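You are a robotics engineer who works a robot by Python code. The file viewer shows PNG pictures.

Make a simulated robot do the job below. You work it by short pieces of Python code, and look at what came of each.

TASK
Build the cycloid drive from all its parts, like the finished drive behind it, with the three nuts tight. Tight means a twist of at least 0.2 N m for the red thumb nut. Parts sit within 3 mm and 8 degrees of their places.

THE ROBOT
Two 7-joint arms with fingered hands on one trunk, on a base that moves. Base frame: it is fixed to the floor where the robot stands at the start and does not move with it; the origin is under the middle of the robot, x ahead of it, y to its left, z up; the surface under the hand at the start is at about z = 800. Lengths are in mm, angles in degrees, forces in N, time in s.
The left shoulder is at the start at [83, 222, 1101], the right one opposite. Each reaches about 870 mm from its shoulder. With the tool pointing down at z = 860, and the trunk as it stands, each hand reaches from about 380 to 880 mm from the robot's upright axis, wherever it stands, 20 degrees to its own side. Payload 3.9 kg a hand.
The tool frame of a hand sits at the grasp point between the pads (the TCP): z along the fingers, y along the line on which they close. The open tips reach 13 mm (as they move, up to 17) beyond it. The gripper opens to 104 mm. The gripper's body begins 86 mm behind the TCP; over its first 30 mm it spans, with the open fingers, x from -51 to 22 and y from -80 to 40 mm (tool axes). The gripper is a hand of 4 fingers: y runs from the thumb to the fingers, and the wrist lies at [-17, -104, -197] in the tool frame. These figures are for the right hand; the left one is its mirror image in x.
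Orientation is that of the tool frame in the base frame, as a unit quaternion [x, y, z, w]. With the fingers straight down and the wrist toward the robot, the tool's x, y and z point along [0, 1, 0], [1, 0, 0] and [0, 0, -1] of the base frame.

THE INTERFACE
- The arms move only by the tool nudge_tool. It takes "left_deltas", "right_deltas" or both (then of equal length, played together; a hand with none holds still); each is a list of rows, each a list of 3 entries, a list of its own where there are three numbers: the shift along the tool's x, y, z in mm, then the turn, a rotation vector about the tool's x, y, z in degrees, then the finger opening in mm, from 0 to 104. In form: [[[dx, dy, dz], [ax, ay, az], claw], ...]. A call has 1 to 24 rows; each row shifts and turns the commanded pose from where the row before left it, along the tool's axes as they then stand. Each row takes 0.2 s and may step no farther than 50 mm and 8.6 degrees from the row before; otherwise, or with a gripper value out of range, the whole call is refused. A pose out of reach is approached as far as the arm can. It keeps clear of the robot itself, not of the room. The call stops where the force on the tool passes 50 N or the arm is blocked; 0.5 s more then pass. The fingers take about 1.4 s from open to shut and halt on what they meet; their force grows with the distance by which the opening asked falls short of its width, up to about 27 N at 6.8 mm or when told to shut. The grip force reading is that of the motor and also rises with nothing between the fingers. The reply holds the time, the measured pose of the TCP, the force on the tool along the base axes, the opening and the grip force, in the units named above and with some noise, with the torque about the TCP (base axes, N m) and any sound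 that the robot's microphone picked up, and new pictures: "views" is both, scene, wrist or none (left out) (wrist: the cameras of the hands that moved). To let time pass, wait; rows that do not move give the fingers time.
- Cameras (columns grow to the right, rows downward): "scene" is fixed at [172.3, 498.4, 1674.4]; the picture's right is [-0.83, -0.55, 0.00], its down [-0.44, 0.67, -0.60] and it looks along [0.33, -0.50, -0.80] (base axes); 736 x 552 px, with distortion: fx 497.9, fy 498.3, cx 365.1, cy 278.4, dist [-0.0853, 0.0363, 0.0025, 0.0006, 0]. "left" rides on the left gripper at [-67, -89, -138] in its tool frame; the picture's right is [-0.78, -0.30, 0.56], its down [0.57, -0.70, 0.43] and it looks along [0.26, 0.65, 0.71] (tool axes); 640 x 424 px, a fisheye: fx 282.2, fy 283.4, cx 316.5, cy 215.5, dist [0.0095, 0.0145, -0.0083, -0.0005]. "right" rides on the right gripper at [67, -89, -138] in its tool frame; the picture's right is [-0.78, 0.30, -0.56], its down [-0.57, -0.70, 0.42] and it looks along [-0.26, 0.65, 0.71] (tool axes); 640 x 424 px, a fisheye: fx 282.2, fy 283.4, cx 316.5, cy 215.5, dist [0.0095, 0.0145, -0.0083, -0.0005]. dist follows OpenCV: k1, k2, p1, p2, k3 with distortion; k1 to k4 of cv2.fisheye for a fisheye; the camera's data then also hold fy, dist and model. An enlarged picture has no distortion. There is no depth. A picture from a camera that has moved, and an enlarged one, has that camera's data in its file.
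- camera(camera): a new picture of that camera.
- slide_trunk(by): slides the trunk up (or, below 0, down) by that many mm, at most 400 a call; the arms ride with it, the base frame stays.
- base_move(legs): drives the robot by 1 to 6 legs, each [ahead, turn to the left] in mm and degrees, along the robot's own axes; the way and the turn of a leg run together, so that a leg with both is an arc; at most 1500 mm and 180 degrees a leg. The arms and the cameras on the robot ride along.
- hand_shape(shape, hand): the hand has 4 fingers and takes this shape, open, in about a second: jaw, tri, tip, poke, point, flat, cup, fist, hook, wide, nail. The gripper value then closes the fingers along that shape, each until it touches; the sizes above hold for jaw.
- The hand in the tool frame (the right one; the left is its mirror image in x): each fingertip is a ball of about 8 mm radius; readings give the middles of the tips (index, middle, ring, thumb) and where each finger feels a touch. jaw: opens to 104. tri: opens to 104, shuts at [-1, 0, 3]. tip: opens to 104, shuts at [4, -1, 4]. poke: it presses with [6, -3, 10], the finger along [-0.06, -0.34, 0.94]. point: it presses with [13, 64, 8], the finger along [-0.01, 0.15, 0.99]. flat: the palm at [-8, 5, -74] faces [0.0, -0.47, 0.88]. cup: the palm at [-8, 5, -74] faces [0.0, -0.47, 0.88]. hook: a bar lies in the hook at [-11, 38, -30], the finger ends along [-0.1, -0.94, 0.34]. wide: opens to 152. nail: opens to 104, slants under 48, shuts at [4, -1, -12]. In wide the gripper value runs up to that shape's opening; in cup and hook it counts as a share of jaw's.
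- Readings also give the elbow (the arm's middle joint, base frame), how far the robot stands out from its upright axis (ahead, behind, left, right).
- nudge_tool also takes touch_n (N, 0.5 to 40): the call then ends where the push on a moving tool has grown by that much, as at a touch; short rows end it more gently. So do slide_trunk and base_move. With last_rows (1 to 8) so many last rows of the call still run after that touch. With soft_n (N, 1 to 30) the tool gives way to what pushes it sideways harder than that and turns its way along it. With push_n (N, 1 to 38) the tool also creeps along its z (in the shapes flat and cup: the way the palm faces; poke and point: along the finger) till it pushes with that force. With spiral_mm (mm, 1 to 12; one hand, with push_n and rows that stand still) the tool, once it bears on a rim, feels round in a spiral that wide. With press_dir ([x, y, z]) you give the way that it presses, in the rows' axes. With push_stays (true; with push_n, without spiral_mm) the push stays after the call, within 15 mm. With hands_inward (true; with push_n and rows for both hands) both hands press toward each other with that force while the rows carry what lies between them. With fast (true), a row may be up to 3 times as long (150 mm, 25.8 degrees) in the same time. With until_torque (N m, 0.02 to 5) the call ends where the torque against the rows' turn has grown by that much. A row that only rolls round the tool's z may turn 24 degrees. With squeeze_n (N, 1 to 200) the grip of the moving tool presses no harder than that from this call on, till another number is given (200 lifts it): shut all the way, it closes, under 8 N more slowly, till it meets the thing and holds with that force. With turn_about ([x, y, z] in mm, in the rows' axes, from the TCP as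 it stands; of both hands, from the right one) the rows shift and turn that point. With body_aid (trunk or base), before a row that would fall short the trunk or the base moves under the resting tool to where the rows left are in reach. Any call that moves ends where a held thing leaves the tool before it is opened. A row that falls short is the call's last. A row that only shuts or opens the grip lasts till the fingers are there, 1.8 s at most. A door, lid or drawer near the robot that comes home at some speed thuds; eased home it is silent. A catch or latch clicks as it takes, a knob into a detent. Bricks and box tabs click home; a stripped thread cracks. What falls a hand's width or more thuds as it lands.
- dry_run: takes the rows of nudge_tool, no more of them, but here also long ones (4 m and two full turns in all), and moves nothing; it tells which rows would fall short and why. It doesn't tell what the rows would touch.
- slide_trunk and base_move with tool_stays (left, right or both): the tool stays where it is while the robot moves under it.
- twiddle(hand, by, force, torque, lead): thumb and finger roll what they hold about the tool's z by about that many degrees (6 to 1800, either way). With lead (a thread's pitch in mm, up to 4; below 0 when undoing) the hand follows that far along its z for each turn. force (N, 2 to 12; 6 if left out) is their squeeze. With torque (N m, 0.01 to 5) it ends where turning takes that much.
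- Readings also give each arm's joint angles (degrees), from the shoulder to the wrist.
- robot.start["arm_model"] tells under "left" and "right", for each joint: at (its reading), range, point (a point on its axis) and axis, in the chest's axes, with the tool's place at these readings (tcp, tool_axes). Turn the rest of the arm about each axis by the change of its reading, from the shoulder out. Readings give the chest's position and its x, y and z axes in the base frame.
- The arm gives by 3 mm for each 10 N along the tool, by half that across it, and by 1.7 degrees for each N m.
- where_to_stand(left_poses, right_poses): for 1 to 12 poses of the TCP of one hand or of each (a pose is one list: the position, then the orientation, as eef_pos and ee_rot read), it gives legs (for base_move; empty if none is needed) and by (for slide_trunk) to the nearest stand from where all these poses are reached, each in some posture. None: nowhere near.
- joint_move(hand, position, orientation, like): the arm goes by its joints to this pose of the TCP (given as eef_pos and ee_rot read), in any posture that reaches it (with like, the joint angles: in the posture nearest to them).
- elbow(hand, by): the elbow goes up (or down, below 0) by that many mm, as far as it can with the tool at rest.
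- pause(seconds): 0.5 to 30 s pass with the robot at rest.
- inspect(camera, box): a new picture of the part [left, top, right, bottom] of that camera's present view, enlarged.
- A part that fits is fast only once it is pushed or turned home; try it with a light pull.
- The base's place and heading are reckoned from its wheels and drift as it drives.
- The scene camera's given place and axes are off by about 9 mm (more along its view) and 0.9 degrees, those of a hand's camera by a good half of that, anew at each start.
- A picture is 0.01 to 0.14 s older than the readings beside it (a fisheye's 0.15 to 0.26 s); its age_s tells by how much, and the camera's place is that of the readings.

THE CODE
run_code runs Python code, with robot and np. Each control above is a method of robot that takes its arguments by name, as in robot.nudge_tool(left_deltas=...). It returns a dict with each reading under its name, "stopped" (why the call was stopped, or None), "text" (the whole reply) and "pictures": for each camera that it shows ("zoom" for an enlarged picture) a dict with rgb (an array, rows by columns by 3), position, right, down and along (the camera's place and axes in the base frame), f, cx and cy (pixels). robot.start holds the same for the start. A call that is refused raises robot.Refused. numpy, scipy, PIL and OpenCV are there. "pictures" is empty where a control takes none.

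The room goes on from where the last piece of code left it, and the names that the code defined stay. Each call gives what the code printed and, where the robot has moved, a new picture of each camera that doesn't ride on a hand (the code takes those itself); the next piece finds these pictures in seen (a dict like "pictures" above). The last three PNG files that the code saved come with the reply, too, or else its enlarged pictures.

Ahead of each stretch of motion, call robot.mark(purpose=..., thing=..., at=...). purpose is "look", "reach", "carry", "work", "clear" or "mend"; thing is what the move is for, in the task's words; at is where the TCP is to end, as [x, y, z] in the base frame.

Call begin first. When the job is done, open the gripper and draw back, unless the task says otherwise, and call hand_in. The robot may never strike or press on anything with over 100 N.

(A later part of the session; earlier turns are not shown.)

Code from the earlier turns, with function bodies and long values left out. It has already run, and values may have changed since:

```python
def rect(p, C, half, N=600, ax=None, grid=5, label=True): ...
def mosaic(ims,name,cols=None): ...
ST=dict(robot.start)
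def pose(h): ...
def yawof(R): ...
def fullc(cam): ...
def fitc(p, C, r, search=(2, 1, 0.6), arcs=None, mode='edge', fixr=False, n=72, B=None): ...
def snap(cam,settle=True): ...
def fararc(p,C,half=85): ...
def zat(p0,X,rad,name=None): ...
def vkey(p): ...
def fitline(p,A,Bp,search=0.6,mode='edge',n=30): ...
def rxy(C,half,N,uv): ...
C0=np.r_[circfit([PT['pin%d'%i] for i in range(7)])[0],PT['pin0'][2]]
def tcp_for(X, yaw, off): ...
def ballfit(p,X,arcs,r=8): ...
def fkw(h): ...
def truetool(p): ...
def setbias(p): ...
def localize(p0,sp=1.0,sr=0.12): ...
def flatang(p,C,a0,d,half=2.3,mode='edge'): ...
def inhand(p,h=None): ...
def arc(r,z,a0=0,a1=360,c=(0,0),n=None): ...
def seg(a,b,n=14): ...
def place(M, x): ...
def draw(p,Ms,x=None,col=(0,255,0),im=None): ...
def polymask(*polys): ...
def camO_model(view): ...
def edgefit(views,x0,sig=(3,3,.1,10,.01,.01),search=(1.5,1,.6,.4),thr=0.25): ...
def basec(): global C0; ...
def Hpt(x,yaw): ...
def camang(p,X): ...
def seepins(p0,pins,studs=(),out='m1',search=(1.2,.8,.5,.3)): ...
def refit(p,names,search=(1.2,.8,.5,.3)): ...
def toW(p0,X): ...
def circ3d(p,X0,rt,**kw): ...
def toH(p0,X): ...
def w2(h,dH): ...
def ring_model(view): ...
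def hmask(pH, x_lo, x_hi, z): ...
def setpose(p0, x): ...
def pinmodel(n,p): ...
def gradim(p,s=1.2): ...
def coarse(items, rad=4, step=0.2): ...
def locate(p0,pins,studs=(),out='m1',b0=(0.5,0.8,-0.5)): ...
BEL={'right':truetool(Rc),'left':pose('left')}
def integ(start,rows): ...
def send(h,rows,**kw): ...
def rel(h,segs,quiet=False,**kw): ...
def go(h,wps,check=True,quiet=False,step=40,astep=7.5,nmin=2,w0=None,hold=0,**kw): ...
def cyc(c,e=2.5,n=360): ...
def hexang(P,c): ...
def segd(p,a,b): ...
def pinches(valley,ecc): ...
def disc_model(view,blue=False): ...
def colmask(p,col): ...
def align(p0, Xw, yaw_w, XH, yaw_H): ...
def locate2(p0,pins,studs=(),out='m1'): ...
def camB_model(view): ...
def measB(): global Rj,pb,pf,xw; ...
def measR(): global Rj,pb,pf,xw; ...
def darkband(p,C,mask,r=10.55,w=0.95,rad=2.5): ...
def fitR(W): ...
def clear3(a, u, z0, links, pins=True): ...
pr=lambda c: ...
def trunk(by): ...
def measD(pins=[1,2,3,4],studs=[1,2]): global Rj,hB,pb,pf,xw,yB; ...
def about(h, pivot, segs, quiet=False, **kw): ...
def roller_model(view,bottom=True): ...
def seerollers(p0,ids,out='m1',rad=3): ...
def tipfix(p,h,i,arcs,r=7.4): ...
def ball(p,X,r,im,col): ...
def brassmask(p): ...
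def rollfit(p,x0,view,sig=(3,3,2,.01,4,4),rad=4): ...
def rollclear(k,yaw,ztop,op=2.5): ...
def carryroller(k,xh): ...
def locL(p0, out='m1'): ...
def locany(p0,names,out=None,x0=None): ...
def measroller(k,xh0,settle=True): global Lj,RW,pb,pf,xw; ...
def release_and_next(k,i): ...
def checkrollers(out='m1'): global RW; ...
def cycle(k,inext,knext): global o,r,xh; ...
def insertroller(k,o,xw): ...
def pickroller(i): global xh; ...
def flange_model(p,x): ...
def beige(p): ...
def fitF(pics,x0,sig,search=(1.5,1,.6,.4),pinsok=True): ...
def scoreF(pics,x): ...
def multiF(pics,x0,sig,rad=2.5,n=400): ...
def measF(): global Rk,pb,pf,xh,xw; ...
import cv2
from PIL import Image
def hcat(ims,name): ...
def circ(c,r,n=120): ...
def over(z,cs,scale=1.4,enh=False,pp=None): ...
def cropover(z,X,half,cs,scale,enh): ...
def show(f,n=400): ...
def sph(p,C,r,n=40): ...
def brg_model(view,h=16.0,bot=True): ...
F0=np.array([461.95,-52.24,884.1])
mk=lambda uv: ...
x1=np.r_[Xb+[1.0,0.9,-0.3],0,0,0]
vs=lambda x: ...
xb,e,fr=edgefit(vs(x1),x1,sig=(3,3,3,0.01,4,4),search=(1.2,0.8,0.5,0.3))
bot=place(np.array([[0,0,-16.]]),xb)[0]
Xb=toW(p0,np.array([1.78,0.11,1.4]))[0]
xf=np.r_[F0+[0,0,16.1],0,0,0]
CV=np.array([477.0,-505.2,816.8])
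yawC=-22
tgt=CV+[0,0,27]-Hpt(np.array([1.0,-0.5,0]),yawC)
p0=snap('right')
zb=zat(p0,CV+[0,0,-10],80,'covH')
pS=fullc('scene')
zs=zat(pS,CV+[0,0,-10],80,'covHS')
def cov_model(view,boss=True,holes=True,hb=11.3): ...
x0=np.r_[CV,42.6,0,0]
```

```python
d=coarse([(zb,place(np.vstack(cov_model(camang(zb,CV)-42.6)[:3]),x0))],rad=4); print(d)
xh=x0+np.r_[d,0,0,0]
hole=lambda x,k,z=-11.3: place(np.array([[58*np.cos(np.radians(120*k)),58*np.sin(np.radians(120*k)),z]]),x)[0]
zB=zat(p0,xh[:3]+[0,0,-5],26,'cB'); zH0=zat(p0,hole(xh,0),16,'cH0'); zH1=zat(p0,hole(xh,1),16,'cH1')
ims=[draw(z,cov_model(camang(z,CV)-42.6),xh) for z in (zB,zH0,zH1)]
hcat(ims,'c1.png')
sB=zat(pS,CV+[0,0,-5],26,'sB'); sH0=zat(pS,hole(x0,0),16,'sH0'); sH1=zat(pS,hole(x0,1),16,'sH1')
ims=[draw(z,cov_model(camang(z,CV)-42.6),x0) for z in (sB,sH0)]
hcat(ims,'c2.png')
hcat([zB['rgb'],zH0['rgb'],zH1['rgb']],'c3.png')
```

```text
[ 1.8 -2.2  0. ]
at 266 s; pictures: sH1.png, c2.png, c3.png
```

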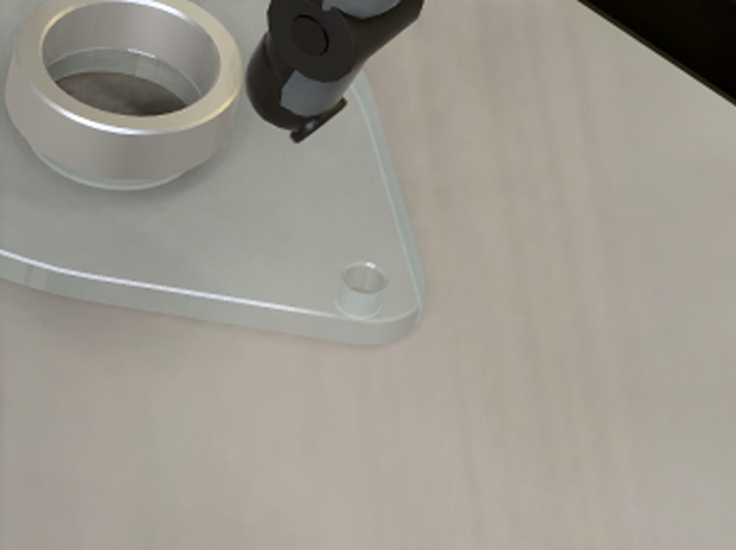

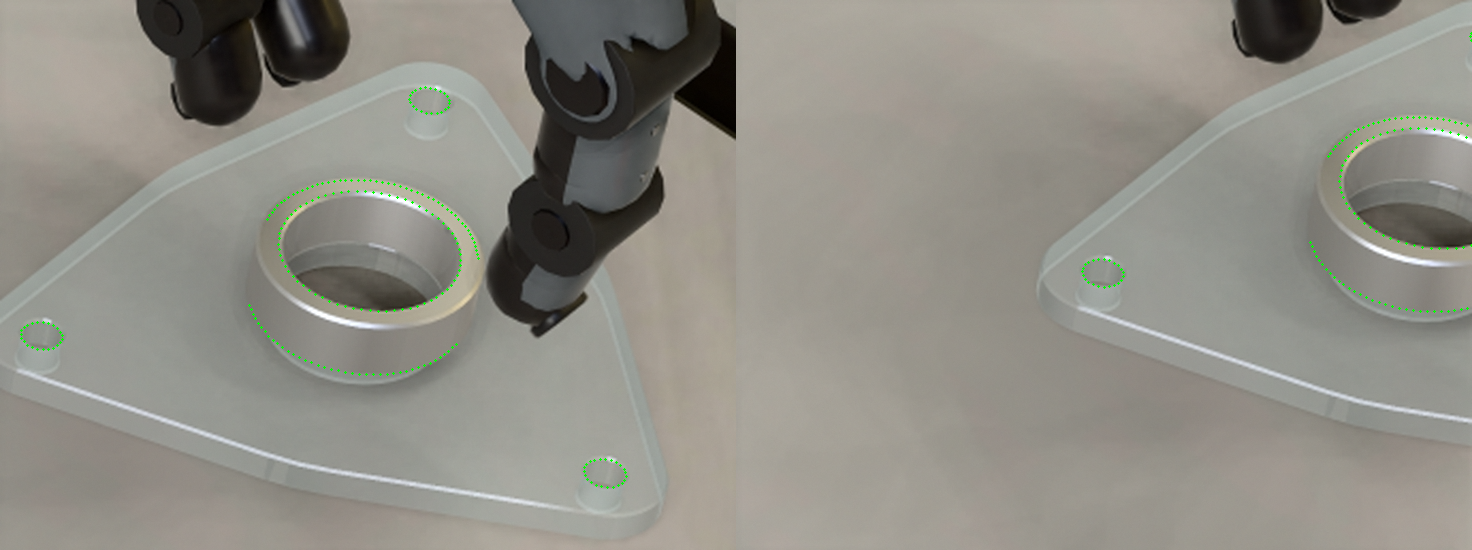

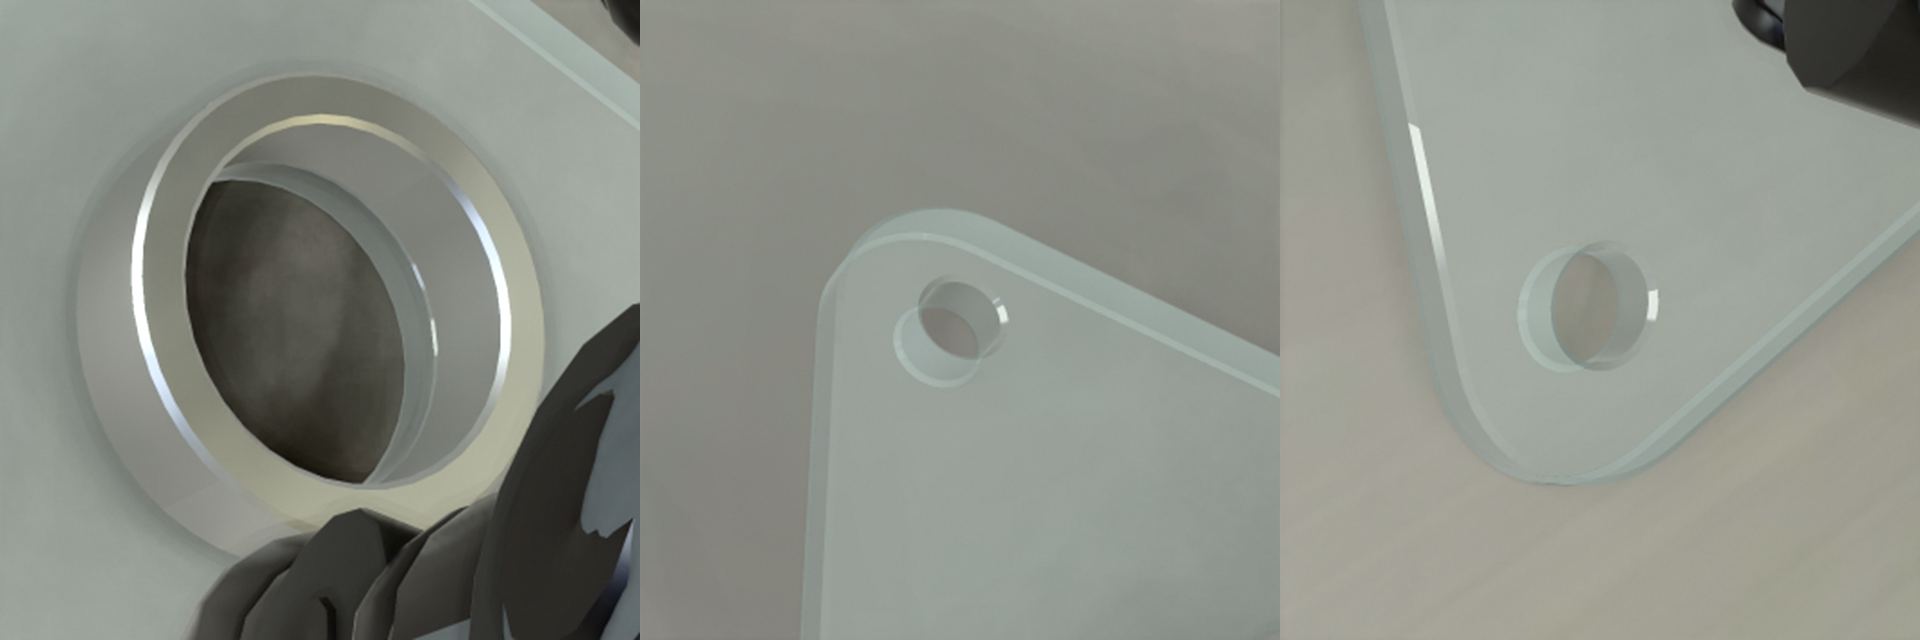

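```python
for r_ in (16.0,19.3):
    print('scene top',fitc(sB,CV,r_,search=(0.5,0.3),arcs=fararc(sB,CV,80)))
    print('scene top all',fitc(sB,CV,r_,search=(0.5,0.3)))
a=rect(zB,xh[:3],24,N=720,grid=2,label=False); b=rect(sB,CV,24,N=720,grid=2,label=False)
mosaic([a,b],'m1')
a=rect(zH1,hole(xh,1),12,N=720,grid=1,label=False); b=rect(zH1,hole(xh,1,-17.2),12,N=720,grid=1,label=False)
mosaic([a,b],'m2')
```

```text
scene top (array([ 476.98, -505.42,  816.8 ]), np.float64(15.829260652351248), 0.021177772249142916)
scene top all (array([ 476.97, -505.4 ,  816.8 ]), np.float64(15.83159046668505), 0.044936580262111656)
scene top (array([ 476.93, -505.1 ,  816.8 ]), np.float64(19.576606722268064), 0.046367298871988614)
scene top all (array([ 476.95, -505.38,  816.8 ]), np.float64(19.37504223328601), 0.045835397185163454)
at 266 s; pictures: m1.png, m2.png
```

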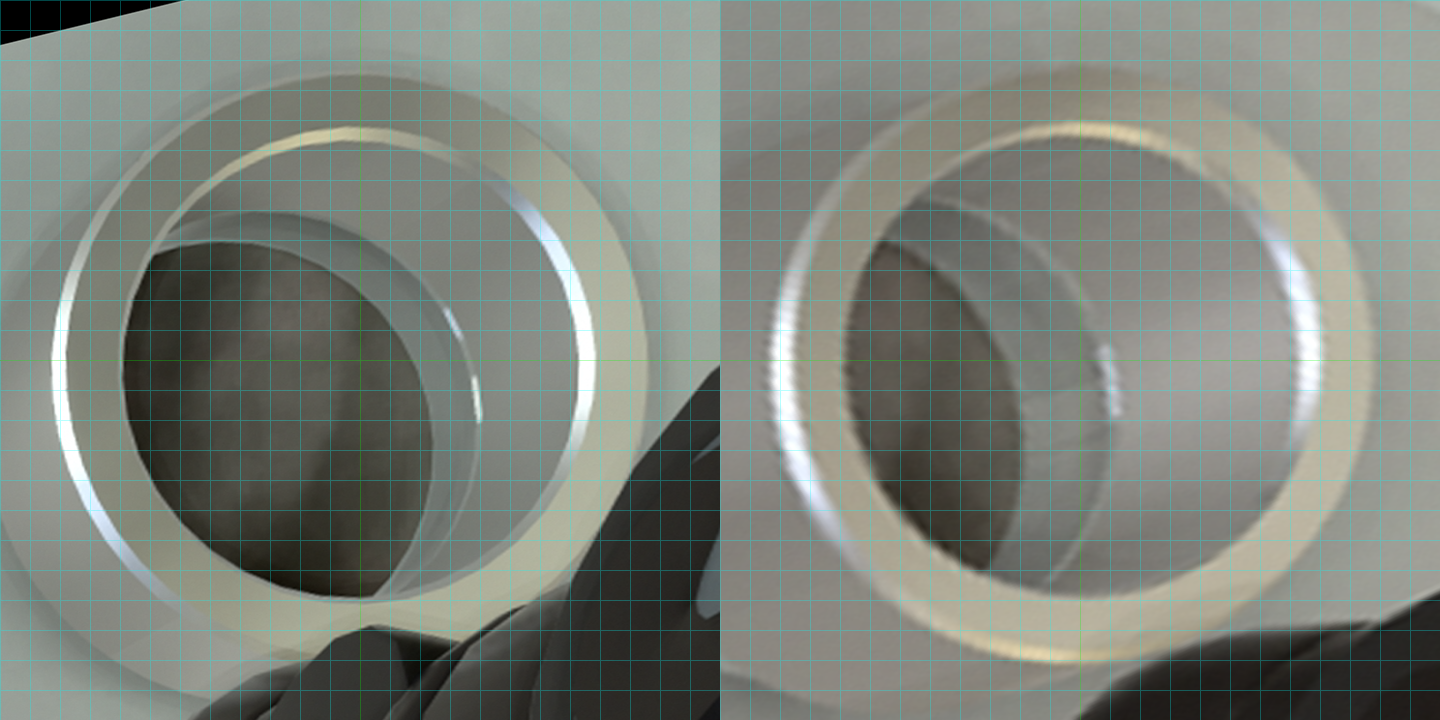

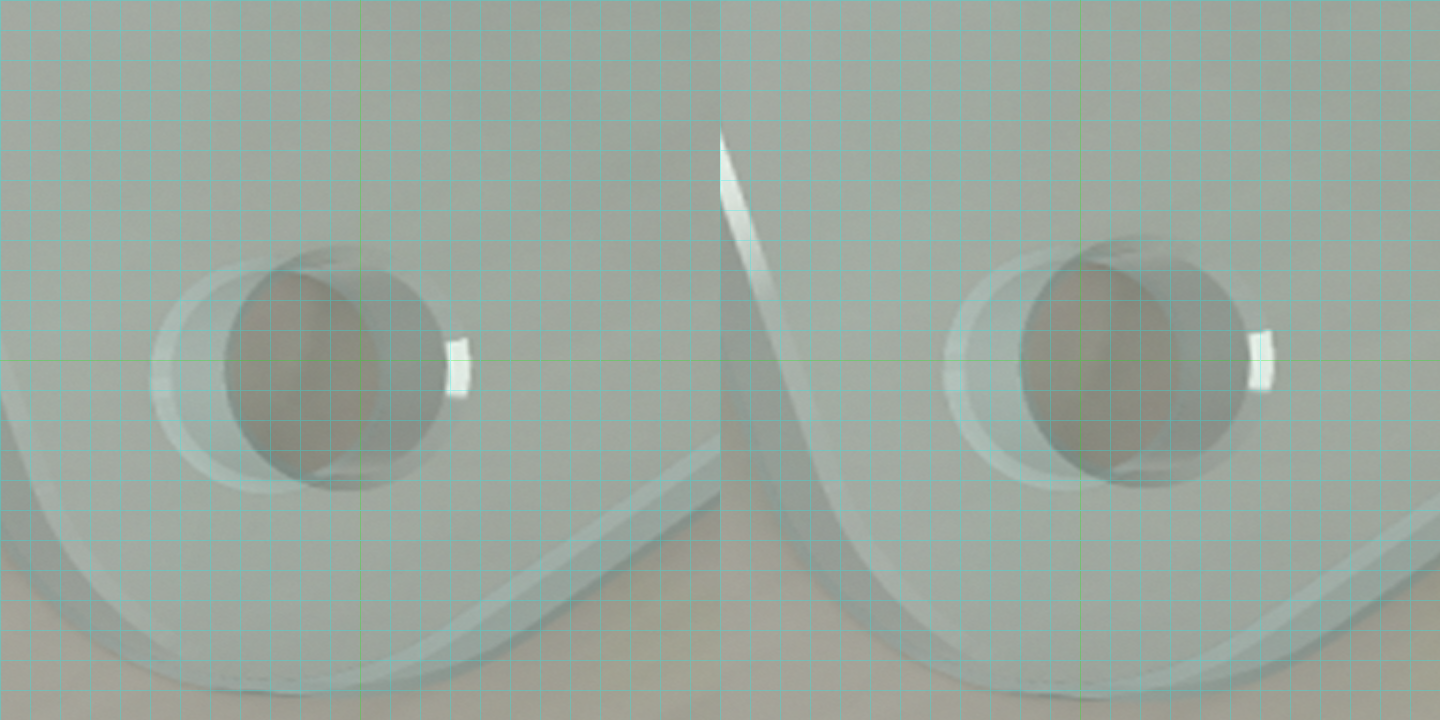

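```python
def cov_model(p,x,hb=11.2,th=6.0,boss=True,holes=(0,1,2),side=True):
    view=camang(p,x[:3])-x[3]
    M=[]
    if boss:
        M+= [arc(15.83,0,n=70),arc(19.4,0,view+100,view+260,n=50)]
        if side: M.append(arc(20,-hb+0.3,view-60,view+60,n=30))
    for k in holes:
        a=np.radians(120*k); c=(58*np.cos(a),58*np.sin(a))
        v=camang(p,place(np.array([[c[0],c[1],-hb]]),x)[0])-x[3]
        M.append(arc(4.1,-hb,v-110,v+110,c=c,n=30))
        M.append(arc(4.1,-hb-th,v-80,v+80,c=c,n=20))
    return M
for hb,th in [(11,6),(12,5),(12,6),(11.2,6),(10,6)]:
    x=xh.copy()
    for it in range(2):
        x,e,fr=edgefit([(zB,cov_model(zB,x,hb,th,holes=(),side=False),lambda uv:(uv[:,1]<490)&(uv[:,0]<540)),(zH0,cov_model(zH0,x,hb,th,False,(0,))),(zH1,cov_model(zH1,x,hb,th,False,(1,)))],x,sig=(5,5,5,3,0.3,0.3),search=(0.7,0.45,0.3) if it==0 else (0.3,),thr=0.1)
    print(hb,th,x,e,fr,toH(p0,x[:3]))
    if (hb,th)==(11,6): xk=x.copy()
hcat([draw(zB,cov_model(zB,xk,11,6),xk),draw(zH0,cov_model(zH0,xk,11,6),xk),draw(zH1,cov_model(zH1,xk,11,6),xk)],'c1.png')
```

```text
11 6 [ 478.4  -507.1   817.03   42.22    0.16    0.18] 0.029 0.96 [  3.34  -2.56 -26.56]
12 5 [ 478.48 -507.31  816.84   42.43    0.51    0.07] 0.045 0.85 [  3.49  -2.73 -26.74]
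12 6 [ 478.5  -507.47  816.76   42.53    0.76   -0.25] 0.063 0.95 [  3.56  -2.87 -26.82]
11.2 6 [ 478.42 -507.18  816.98   42.28    0.35    0.07] 0.023 0.97 [  3.38  -2.63 -26.6 ]
10 6 [ 478.46 -507.16  816.87   42.6    -0.15    0.35] 0.039 0.86 [  3.41  -2.6  -26.72]
at 266 s; pictures: c1.png
```

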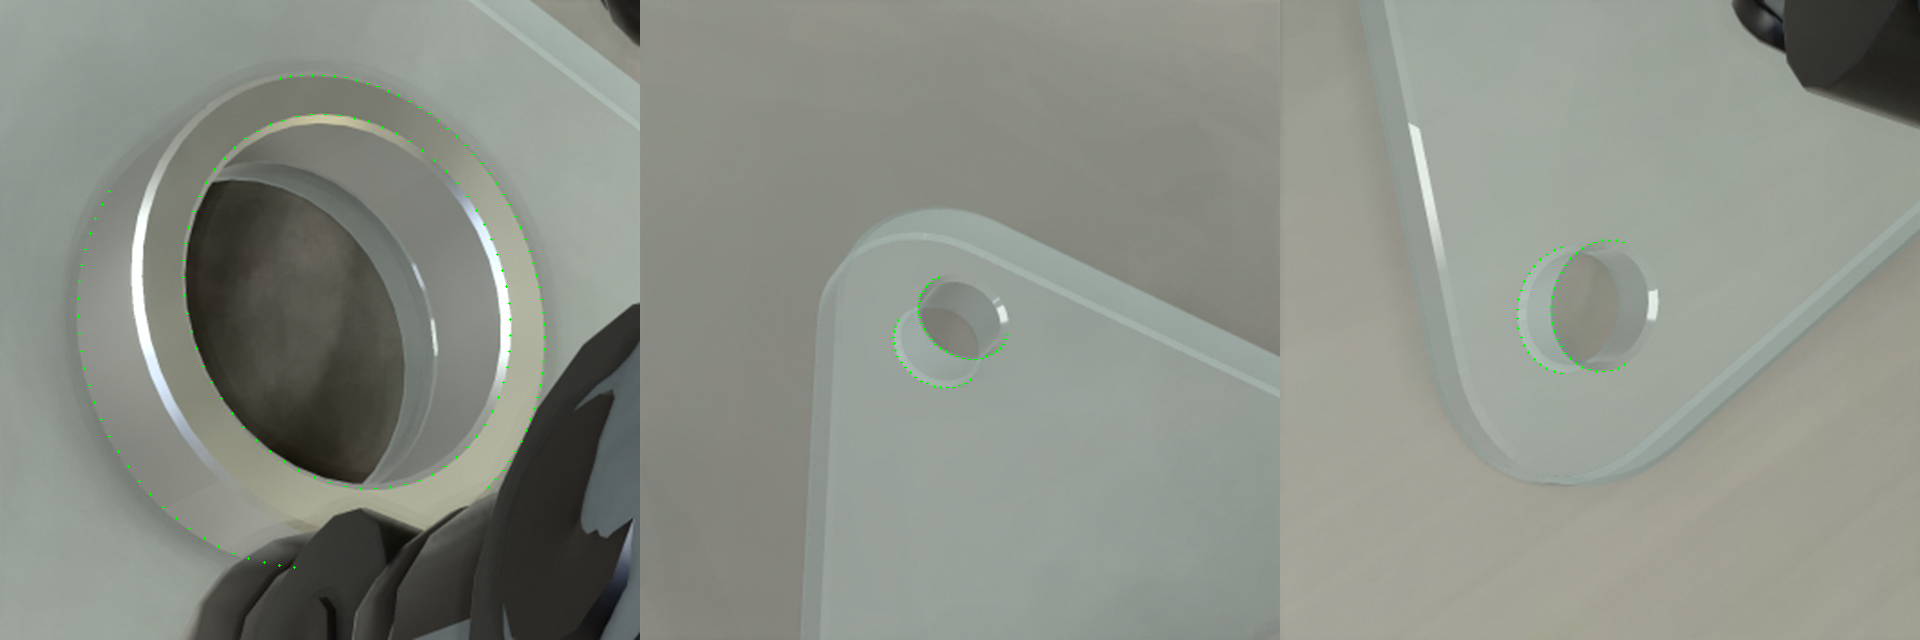

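```python
BEL['right']=(truetool(p0)[0]+(np.array([477.0,-505.4,816.8])-xk[:3]),BEL['right'][1])
print(BEL['right'][0])
d=Hpt(np.array([1.5,-2.2,0]),yawC)
r=rel('right',[(d+[0,0,-14],0,50,2),([0,0,-7],0,48,1),([0,0,-6],0,48,3)],touch_n=2)
```

```text
[ 474.88 -501.88  843.37]
t=268.1 right pos [ 477.5 -504.2  820.4] yaw -22.02 z-axis [-0.03  0.25] w 48.2 gf 0.0 F [0.3, 0.0, -0.3] M [-0.01, 0.01, -0.01] stop: stopped in row 5 (right hand): the force on the tool changed by as much as was asked; the commanded pose now lies on the row's line, as far along as the tool got
   tips [[9.7, 30.7, 4.3], [-11.0, 31.9, 3.6], [-30.1, -6.3, -54.3], [0.1, -33.1, 3.1]] q [-17.0, 62.3, -6.8, 106.0, 30.0, -47.5, 48.5] chest 1223.4
    {'right_touch': [None, [-15.0, 30.6, 13.2], None, None], "right joints allow a turn about the tool's z of": [100.0, -30.0], 'stopped in row 5 (right hand)': "the force on the tool changed by as much as was asked; the commanded pose now lies on the row's line, as far along as the tool got"}
   belief [ 475.44 -504.48  821.97] -22.00
at 268 s; pictures: scene
```

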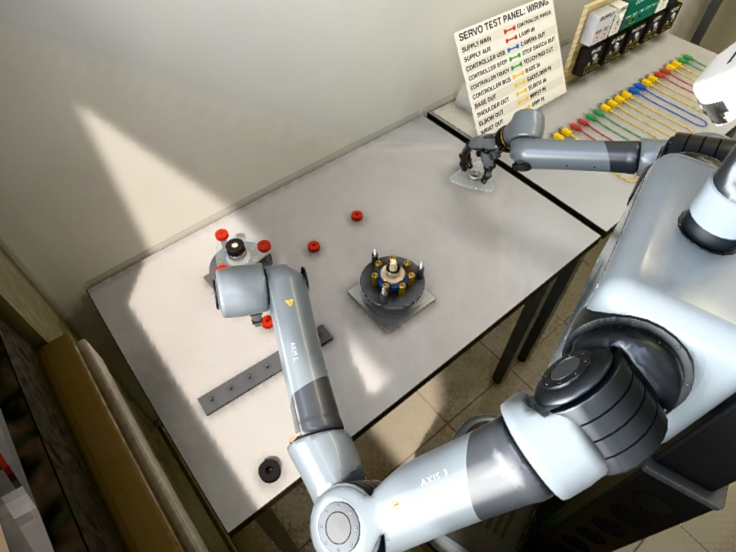

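```python
r=rel('right',[([0,0,0],0,48,1),([0,0,0],0,0,5)],push_n=4,squeeze_n=5)
p0=snap('right')
setpose(p0,np.r_[BEL['right'][0][:2],pose('right')[0][2]+1.7])
zb=zat(p0,CV+[0,0,-5],40,'covH')
pS=fullc('scene'); zs=zat(pS,CV+[0,0,-5],40,'covHS')
print(ST['right_touch'],ST['right_mean force'],pose('right')[0])
x0=np.r_[477.0,-505.4,816.8,42.3,0,0]
hcat([draw(zb,cov_model(zb,x0,11),x0),draw(zs,cov_model(zs,x0,11),x0)],'c1.png')
```

```text
t=270.2 right pos [ 477.1 -504.1  820.1] yaw -22.17 z-axis [-0.03  0.25] w 34.9 gf 5.5 F [-0.1, 0.3, 3.8] M [0.04, 0.06, -0.03] stop: None
   tips [[8.9, 25.6, 4.3], [-12.0, 23.6, 3.2], [-30.3, -7.1, -61.2], [0.1, -25.7, 3.0]] q [-17.0, 62.2, -6.9, 105.9, 29.9, -47.5, 48.5] chest 1224.5
    {'left_mean force': [0.05, -0.09, -0.02], 'right_mean force': [-0.24, 0.08, 3.04], 'right_touch': [[10.1, 22.2, 9.1], [-8.2, 18.2, 3.5], None, [0.7, -24.0, 6.9]], "right joints allow a turn about the tool's z of": [180.0, -30.0]}
   belief [ 475.44 -504.48  821.67] -22.00
[[10.7, 21.9, 8.8], [-8.2, 17.4, 3.9], None, [1.2, -24.0, 6.5]] [-0.7, -0.04, 3.63] [ 477.1 -504.1  820.1]
at 271 s; pictures: scene, covH.png, covHS.png, c1.png
```

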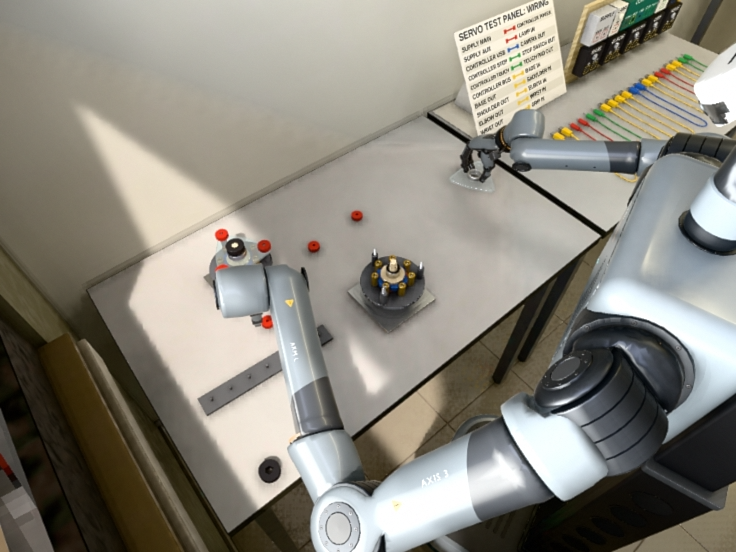

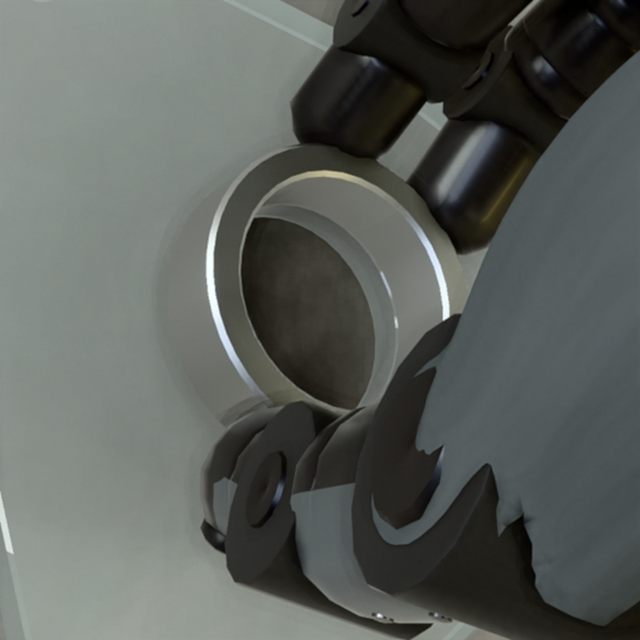

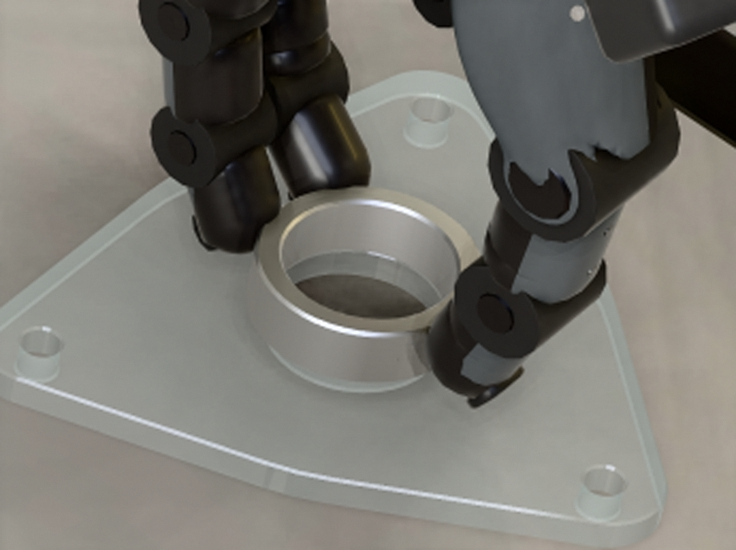

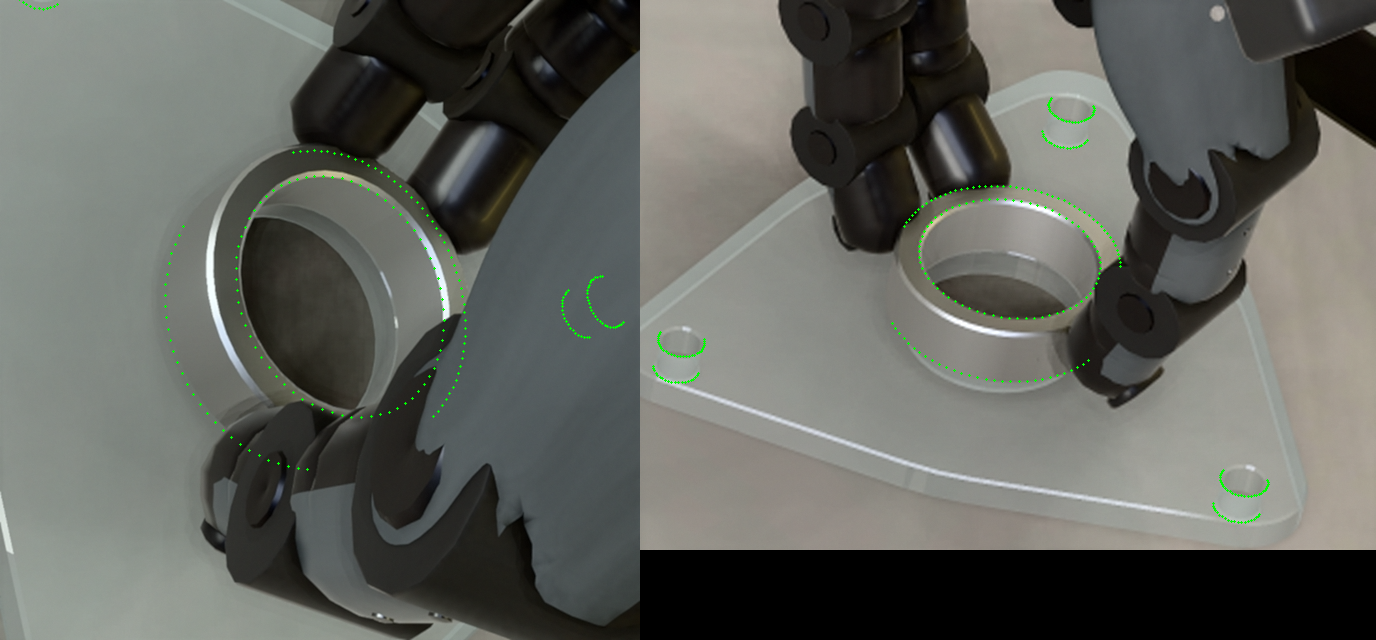

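```python
def fitcov(p0,x,pS=None,search=(1.0,0.6,0.4),sig=(5,5,5,3,2,2),holesH=(0,1),holesS=(0,1,2),tag='c1.png',maskH=None,maskS=None):
    zB=zat(p0,x[:3]+[0,0,-5],28,'cB')
    zH={k:zat(p0,hole(x,k,-14),16,'cH%d'%k) for k in holesH}
    zs=zat(pS,x[:3]+[0,0,-10],72,'cS') if pS is not None else None
    return zB,zH,zs
def darkmask(p,thr=62,grow=9):
    g=p['rgb'].astype(float).mean(2)
    m=cv2.dilate((g<thr).astype(np.uint8),np.ones((grow,grow),np.uint8))
    return lambda uv: m[np.clip(uv[:,1].round().astype(int),0,m.shape[0]-1),np.clip(uv[:,0].round().astype(int),0,m.shape[1]-1)]==0
zB,zH,_=fitcov(p0,x0)
x=x0+[0.3,0,0,0,0,0]
mB=lambda uv:(uv[:,1]<440)&(uv[:,0]<500)
for it in range(2):
    x,e,fr=edgefit([(zB,cov_model(zB,x,11,holes=(),side=False),mB)]+[(zH[k],cov_model(zH[k],x,11,6,False,(k,))) for k in zH],x,sig=(5,5,5,3,0.3,0.3),search=(1.0,0.6,0.4) if it==0 else (0.3,),thr=0.1)
print(x,e,fr,toH(p0,x[:3]))
hcat([draw(z,cov_model(z,x,11),x) for z in [zB]+list(zH.values())],'c1.png')
```

```text
[ 476.82 -504.74  818.92   42.23    0.19    0.21] 0.026 0.96 [ 1.38  0.27 -2.88]
at 271 s; pictures: cH0.png, cH1.png, c1.png
```

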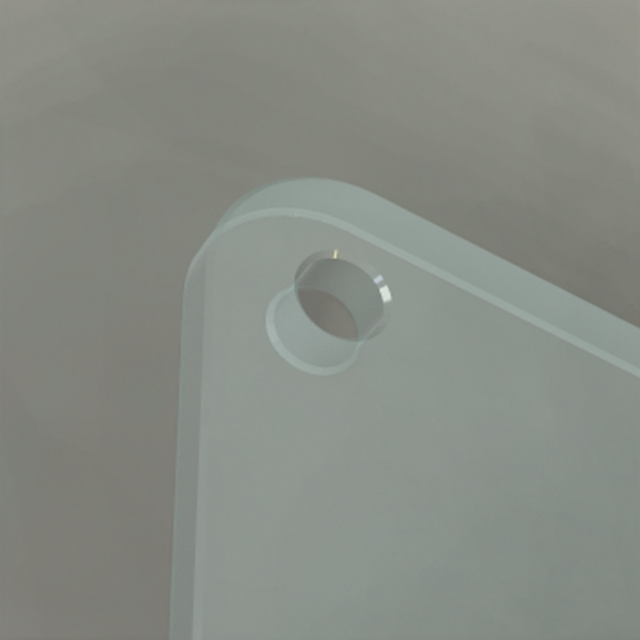

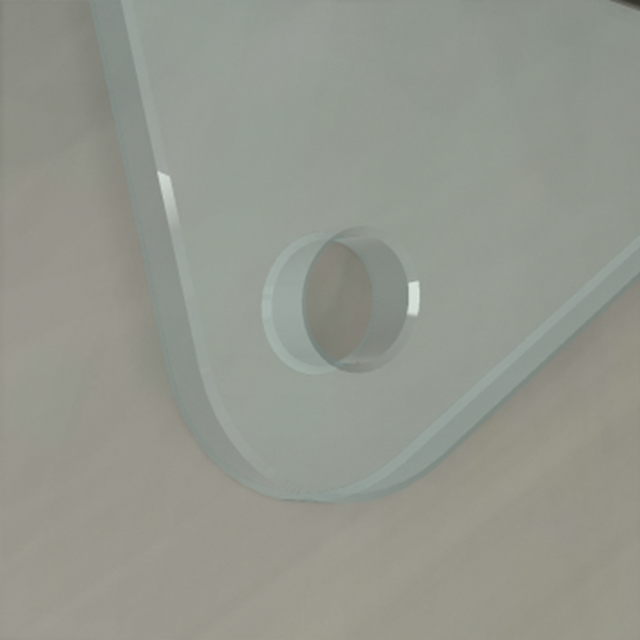

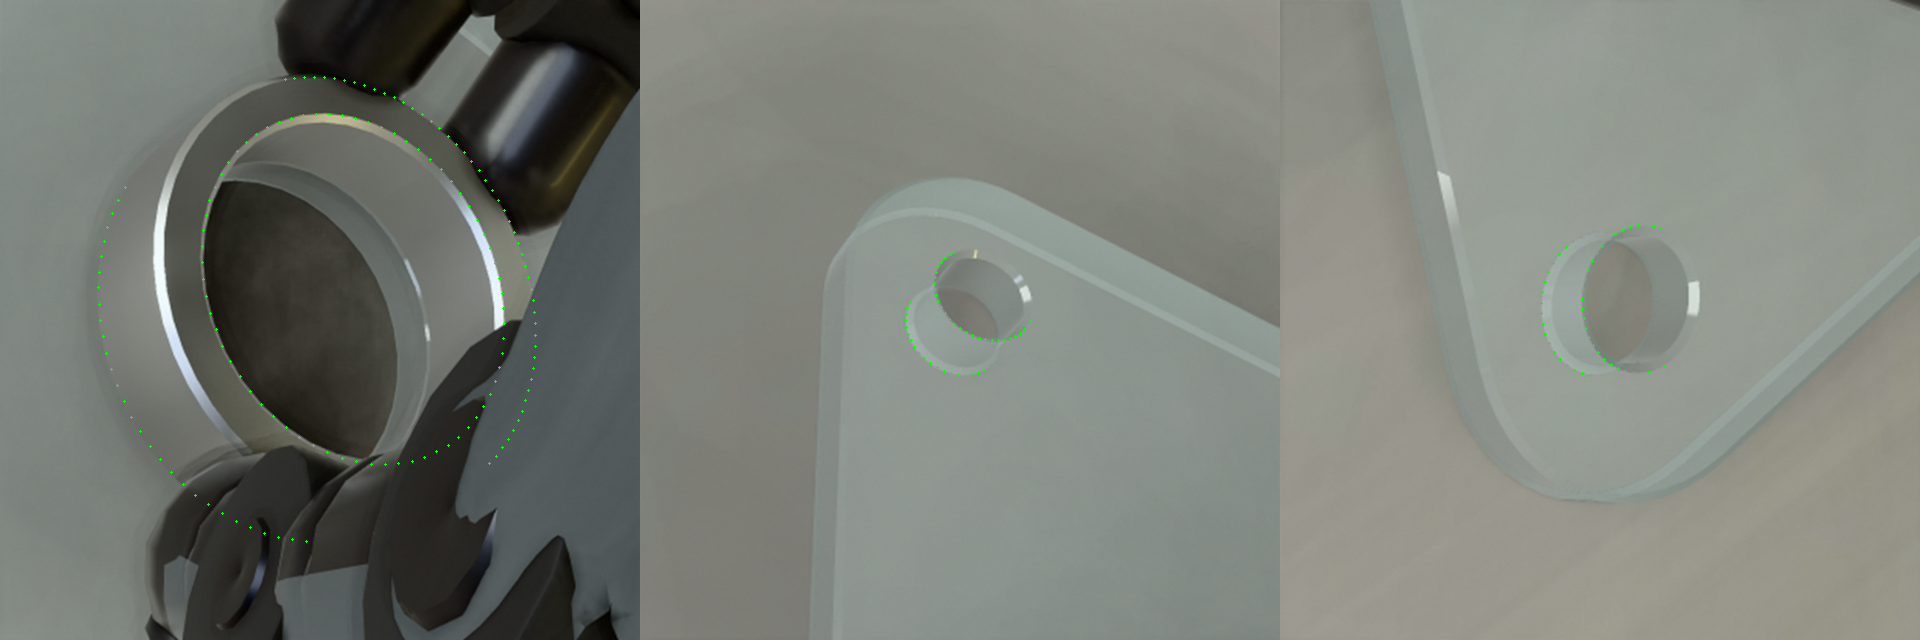

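```python
BEL['right']=(truetool(p0)[0]+(np.array([477.0,-505.4,816.8])-x[:3]),BEL['right'][1]); print(BEL['right'][0])
xH0=toH(p0,x[:3])
robot.mark(purpose='carry',thing='cover',at=[461.6,-52.6,909.])
r=rel('right',[([0,0,4],0,0,1),([0,0,14],0,0,2)])
def covH(p0,xH,yawH,tilt=(0,0),pS=None,search=(1.0,0.6,0.4),holesH=(0,1),save=True):
    x=np.r_[toW(p0,xH)[0],yawof(truetool(p0)[1])+yawH,tilt]
    zB,zH,zs=fitcov(p0,x,pS,holesH=holesH)
    for it in range(2):
        V=[(zB,cov_model(zB,x,11,holes=(),side=False),mB)]+[(zH[k],cov_model(zH[k],x,11,6,False,(k,))) for k in zH]
        x,e,fr=edgefit(V,x,sig=(5,5,5,3,3,3),search=search if it==0 else (0.3,),thr=0.1)
    print('cover',x,e,fr,'H',toH(p0,x[:3]),'yawH %.2f'%(x[3]-yawof(truetool(p0)[1])))
    if save: hcat([draw(z,cov_model(z,x,11),x) for z in [zB]+list(zH.values())],'c1.png')
    return x,zB,zH,zs
p0=snap('right'); setpose(p0,BEL['right'][0])
x,zB,zH,zs=covH(p0,xH0,64.3)
print(ST['right_touch'],ST['right_mean force'])
```

```text
[ 475.62 -505.14  819.68]
t=271.6 right pos [ 477.2 -505.   834.5] yaw -22.17 z-axis [-0.13  0.19] w 34.9 gf 5.1 F [0.1, -0.2, -0.1] M [0.03, 0.0, 0.02] stop: None
   tips [[8.9, 25.6, 4.3], [-12.0, 23.6, 3.2], [-30.1, -4.1, -62.0], [0.1, -25.7, 3.0]] q [-18.0, 63.7, -5.0, 108.0, 31.6, -49.0, 48.5] chest 1224.5
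    {'right_touch': [[7.4, 19.4, 4.4], [-8.0, 19.1, 4.3], None, [-0.8, -19.4, 3.6]], "right joints allow a turn about the tool's z of": [100.0, -30.0]}
   belief [ 475.62 -505.14  837.68] -22.00
cover [ 477.1  -505.29  834.7    42.43   -0.63    1.44] 0.019 0.95 H [ 1.44  0.41 -2.98] yawH 64.51
[[7.0, 19.4, 4.0], [-7.9, 19.2, 4.5], None, [-1.2, -20.9, 3.1]] [-0.06, -0.06, -0.63]
at 272 s; pictures: scene, cH0.png, cH1.png, c1.png
```

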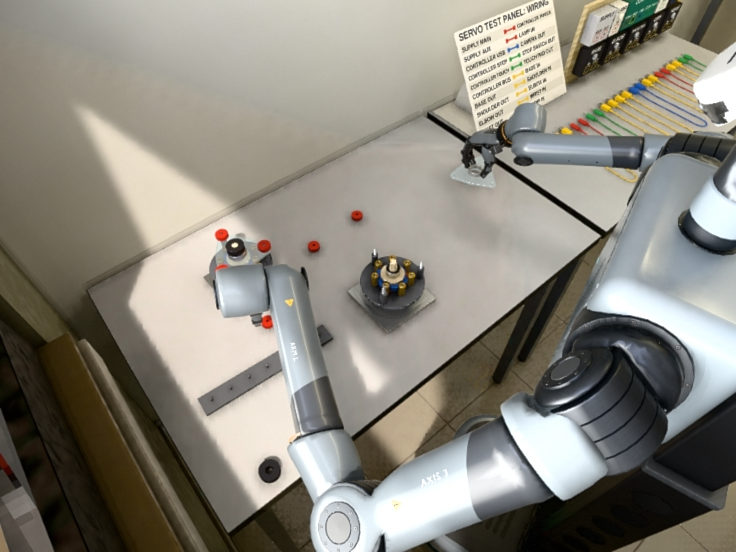

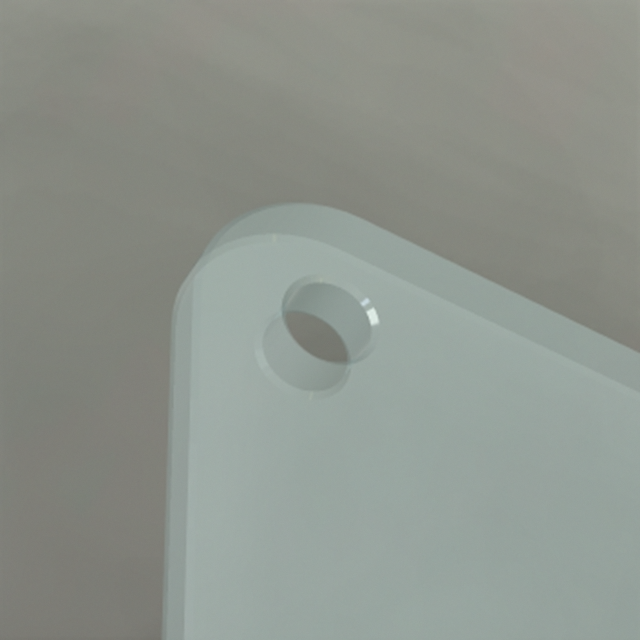

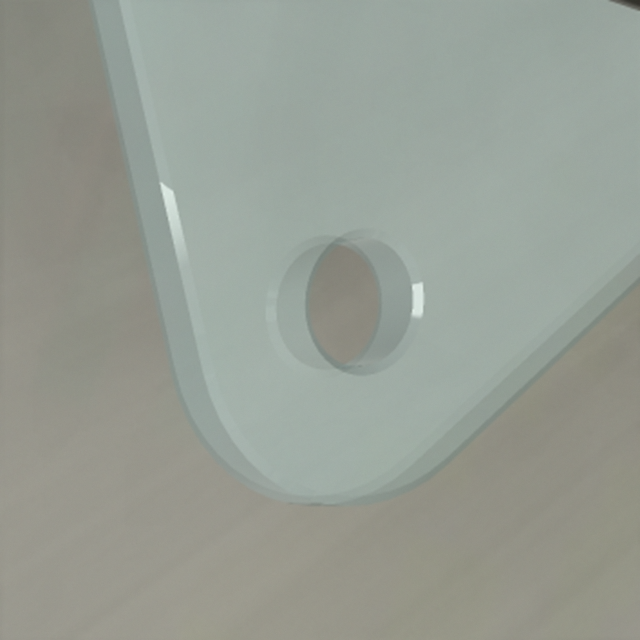

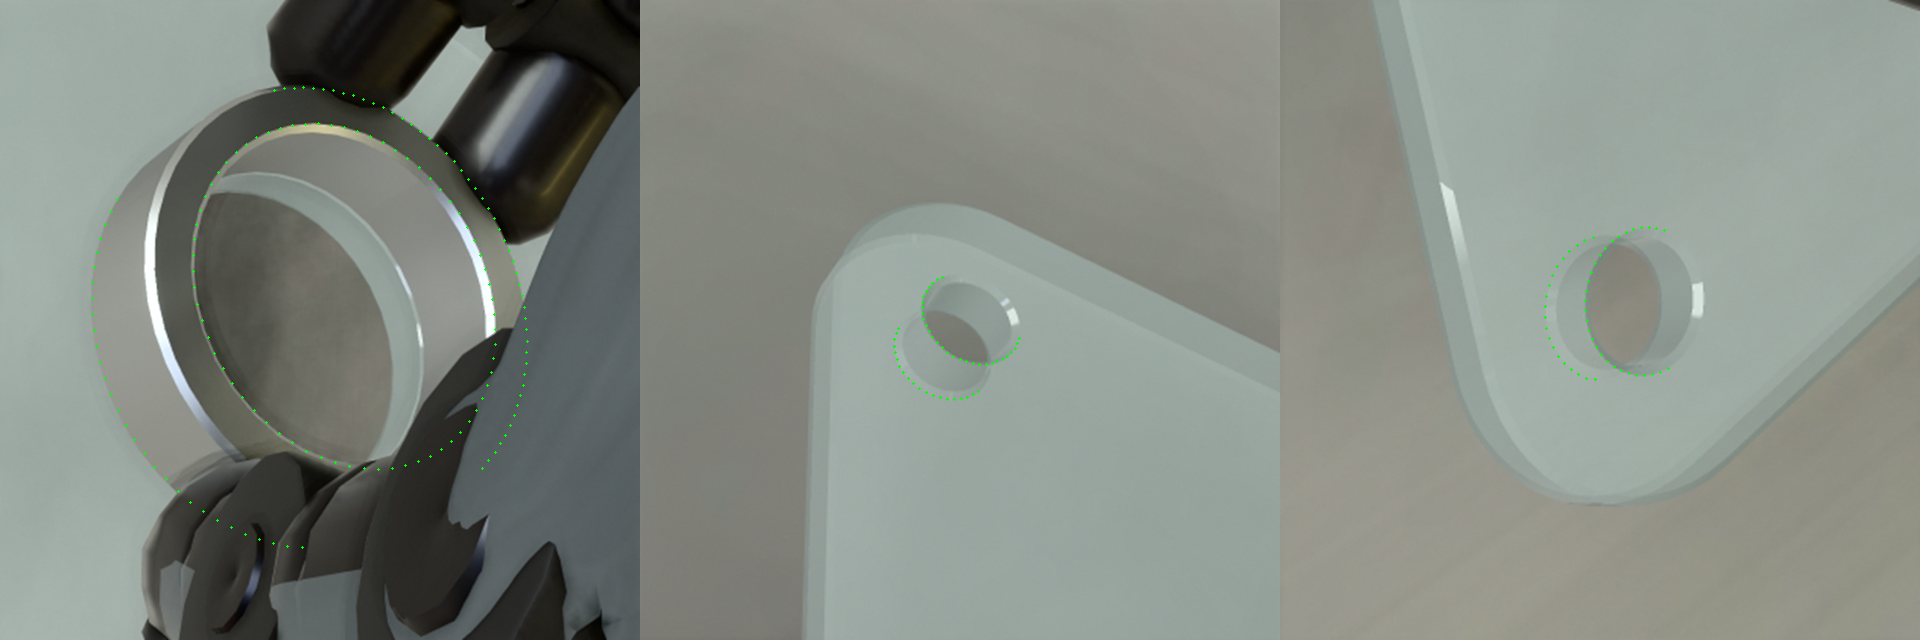

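```python
print(pose('right')[0])
BEL['right']=(np.r_[BEL['right'][0][:2],pose('right')[0][2]+0.5],BEL['right'][1])
xH=np.array([1.44,0.41,-2.98]); yawH=64.5
yawP=102.37-yawH
tgt=np.r_[C0[:2],947.]-Hpt(xH*[1,1,0],yawP)
P0=BEL['right'][0]
r=go('right',[([474,-420,860],-12,0),([468,-260,935],15,0),([464,-160,951],30,0),(tgt,yawP,0)],step=28,astep=6,w0=0)
p0=snap('right')
locany(p0,['pin1','pin2','pin3','pin4','stud1','stud2'],out='m1')
print(BEL['right'][0], truetool(p0)[0],ST['right_touch'])
pS=fullc('scene')
x,zB,zH,zs=covH(p0,xH,yawH,tilt=(-1.5,0.2),pS=pS)
Image.fromarray(draw(zs,cov_model(zs,x,11),x)).resize((1472,1100)).save('c2.png')
```

```text
[ 477.3 -505.1  834.7]
t=276.2 right pos [464.2 -53.7 945.6] yaw 37.79 z-axis [-0.1   0.05] w 31.1 gf 5.1 F [-0.5, -0.3, -0.8] M [0.0, 0.02, 0.0] stop: None
   tips [[8.9, 25.6, 4.3], [-12.0, 23.6, 3.2], [-30.1, -4.1, -62.0], [0.1, -25.7, 3.0]] q [26.8, 49.7, -46.3, 134.4, 34.9, -73.1, 34.8] chest 1224.0
    {'right_touch': [[7.1, 19.0, 5.2], [-8.7, 18.5, 4.1], None, [-1.1, -19.1, 3.3]], "right joints allow a turn about the tool's z of": [60.0, -220.0]}
   belief [460.75 -53.78 947.  ] 37.87
right located by ['r4', 'stud1', 'stud2'] cost 0.6 [463.09 -54.23 947.11]
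[463.09 -54.23 947.11] [463.09 -54.23 947.11] [[6.7, 18.9, 5.0], [-7.6, 19.1, 3.7], None, [-0.8, -18.5, 2.7]]
cover [464.29 -52.84 943.08 102.93  -0.85   0.26] 0.042 0.83 H [ 1.81  0.36 -4.02] yawH 65.02
at 277 s; pictures: scene, cS.png, c1.png, c2.png
```

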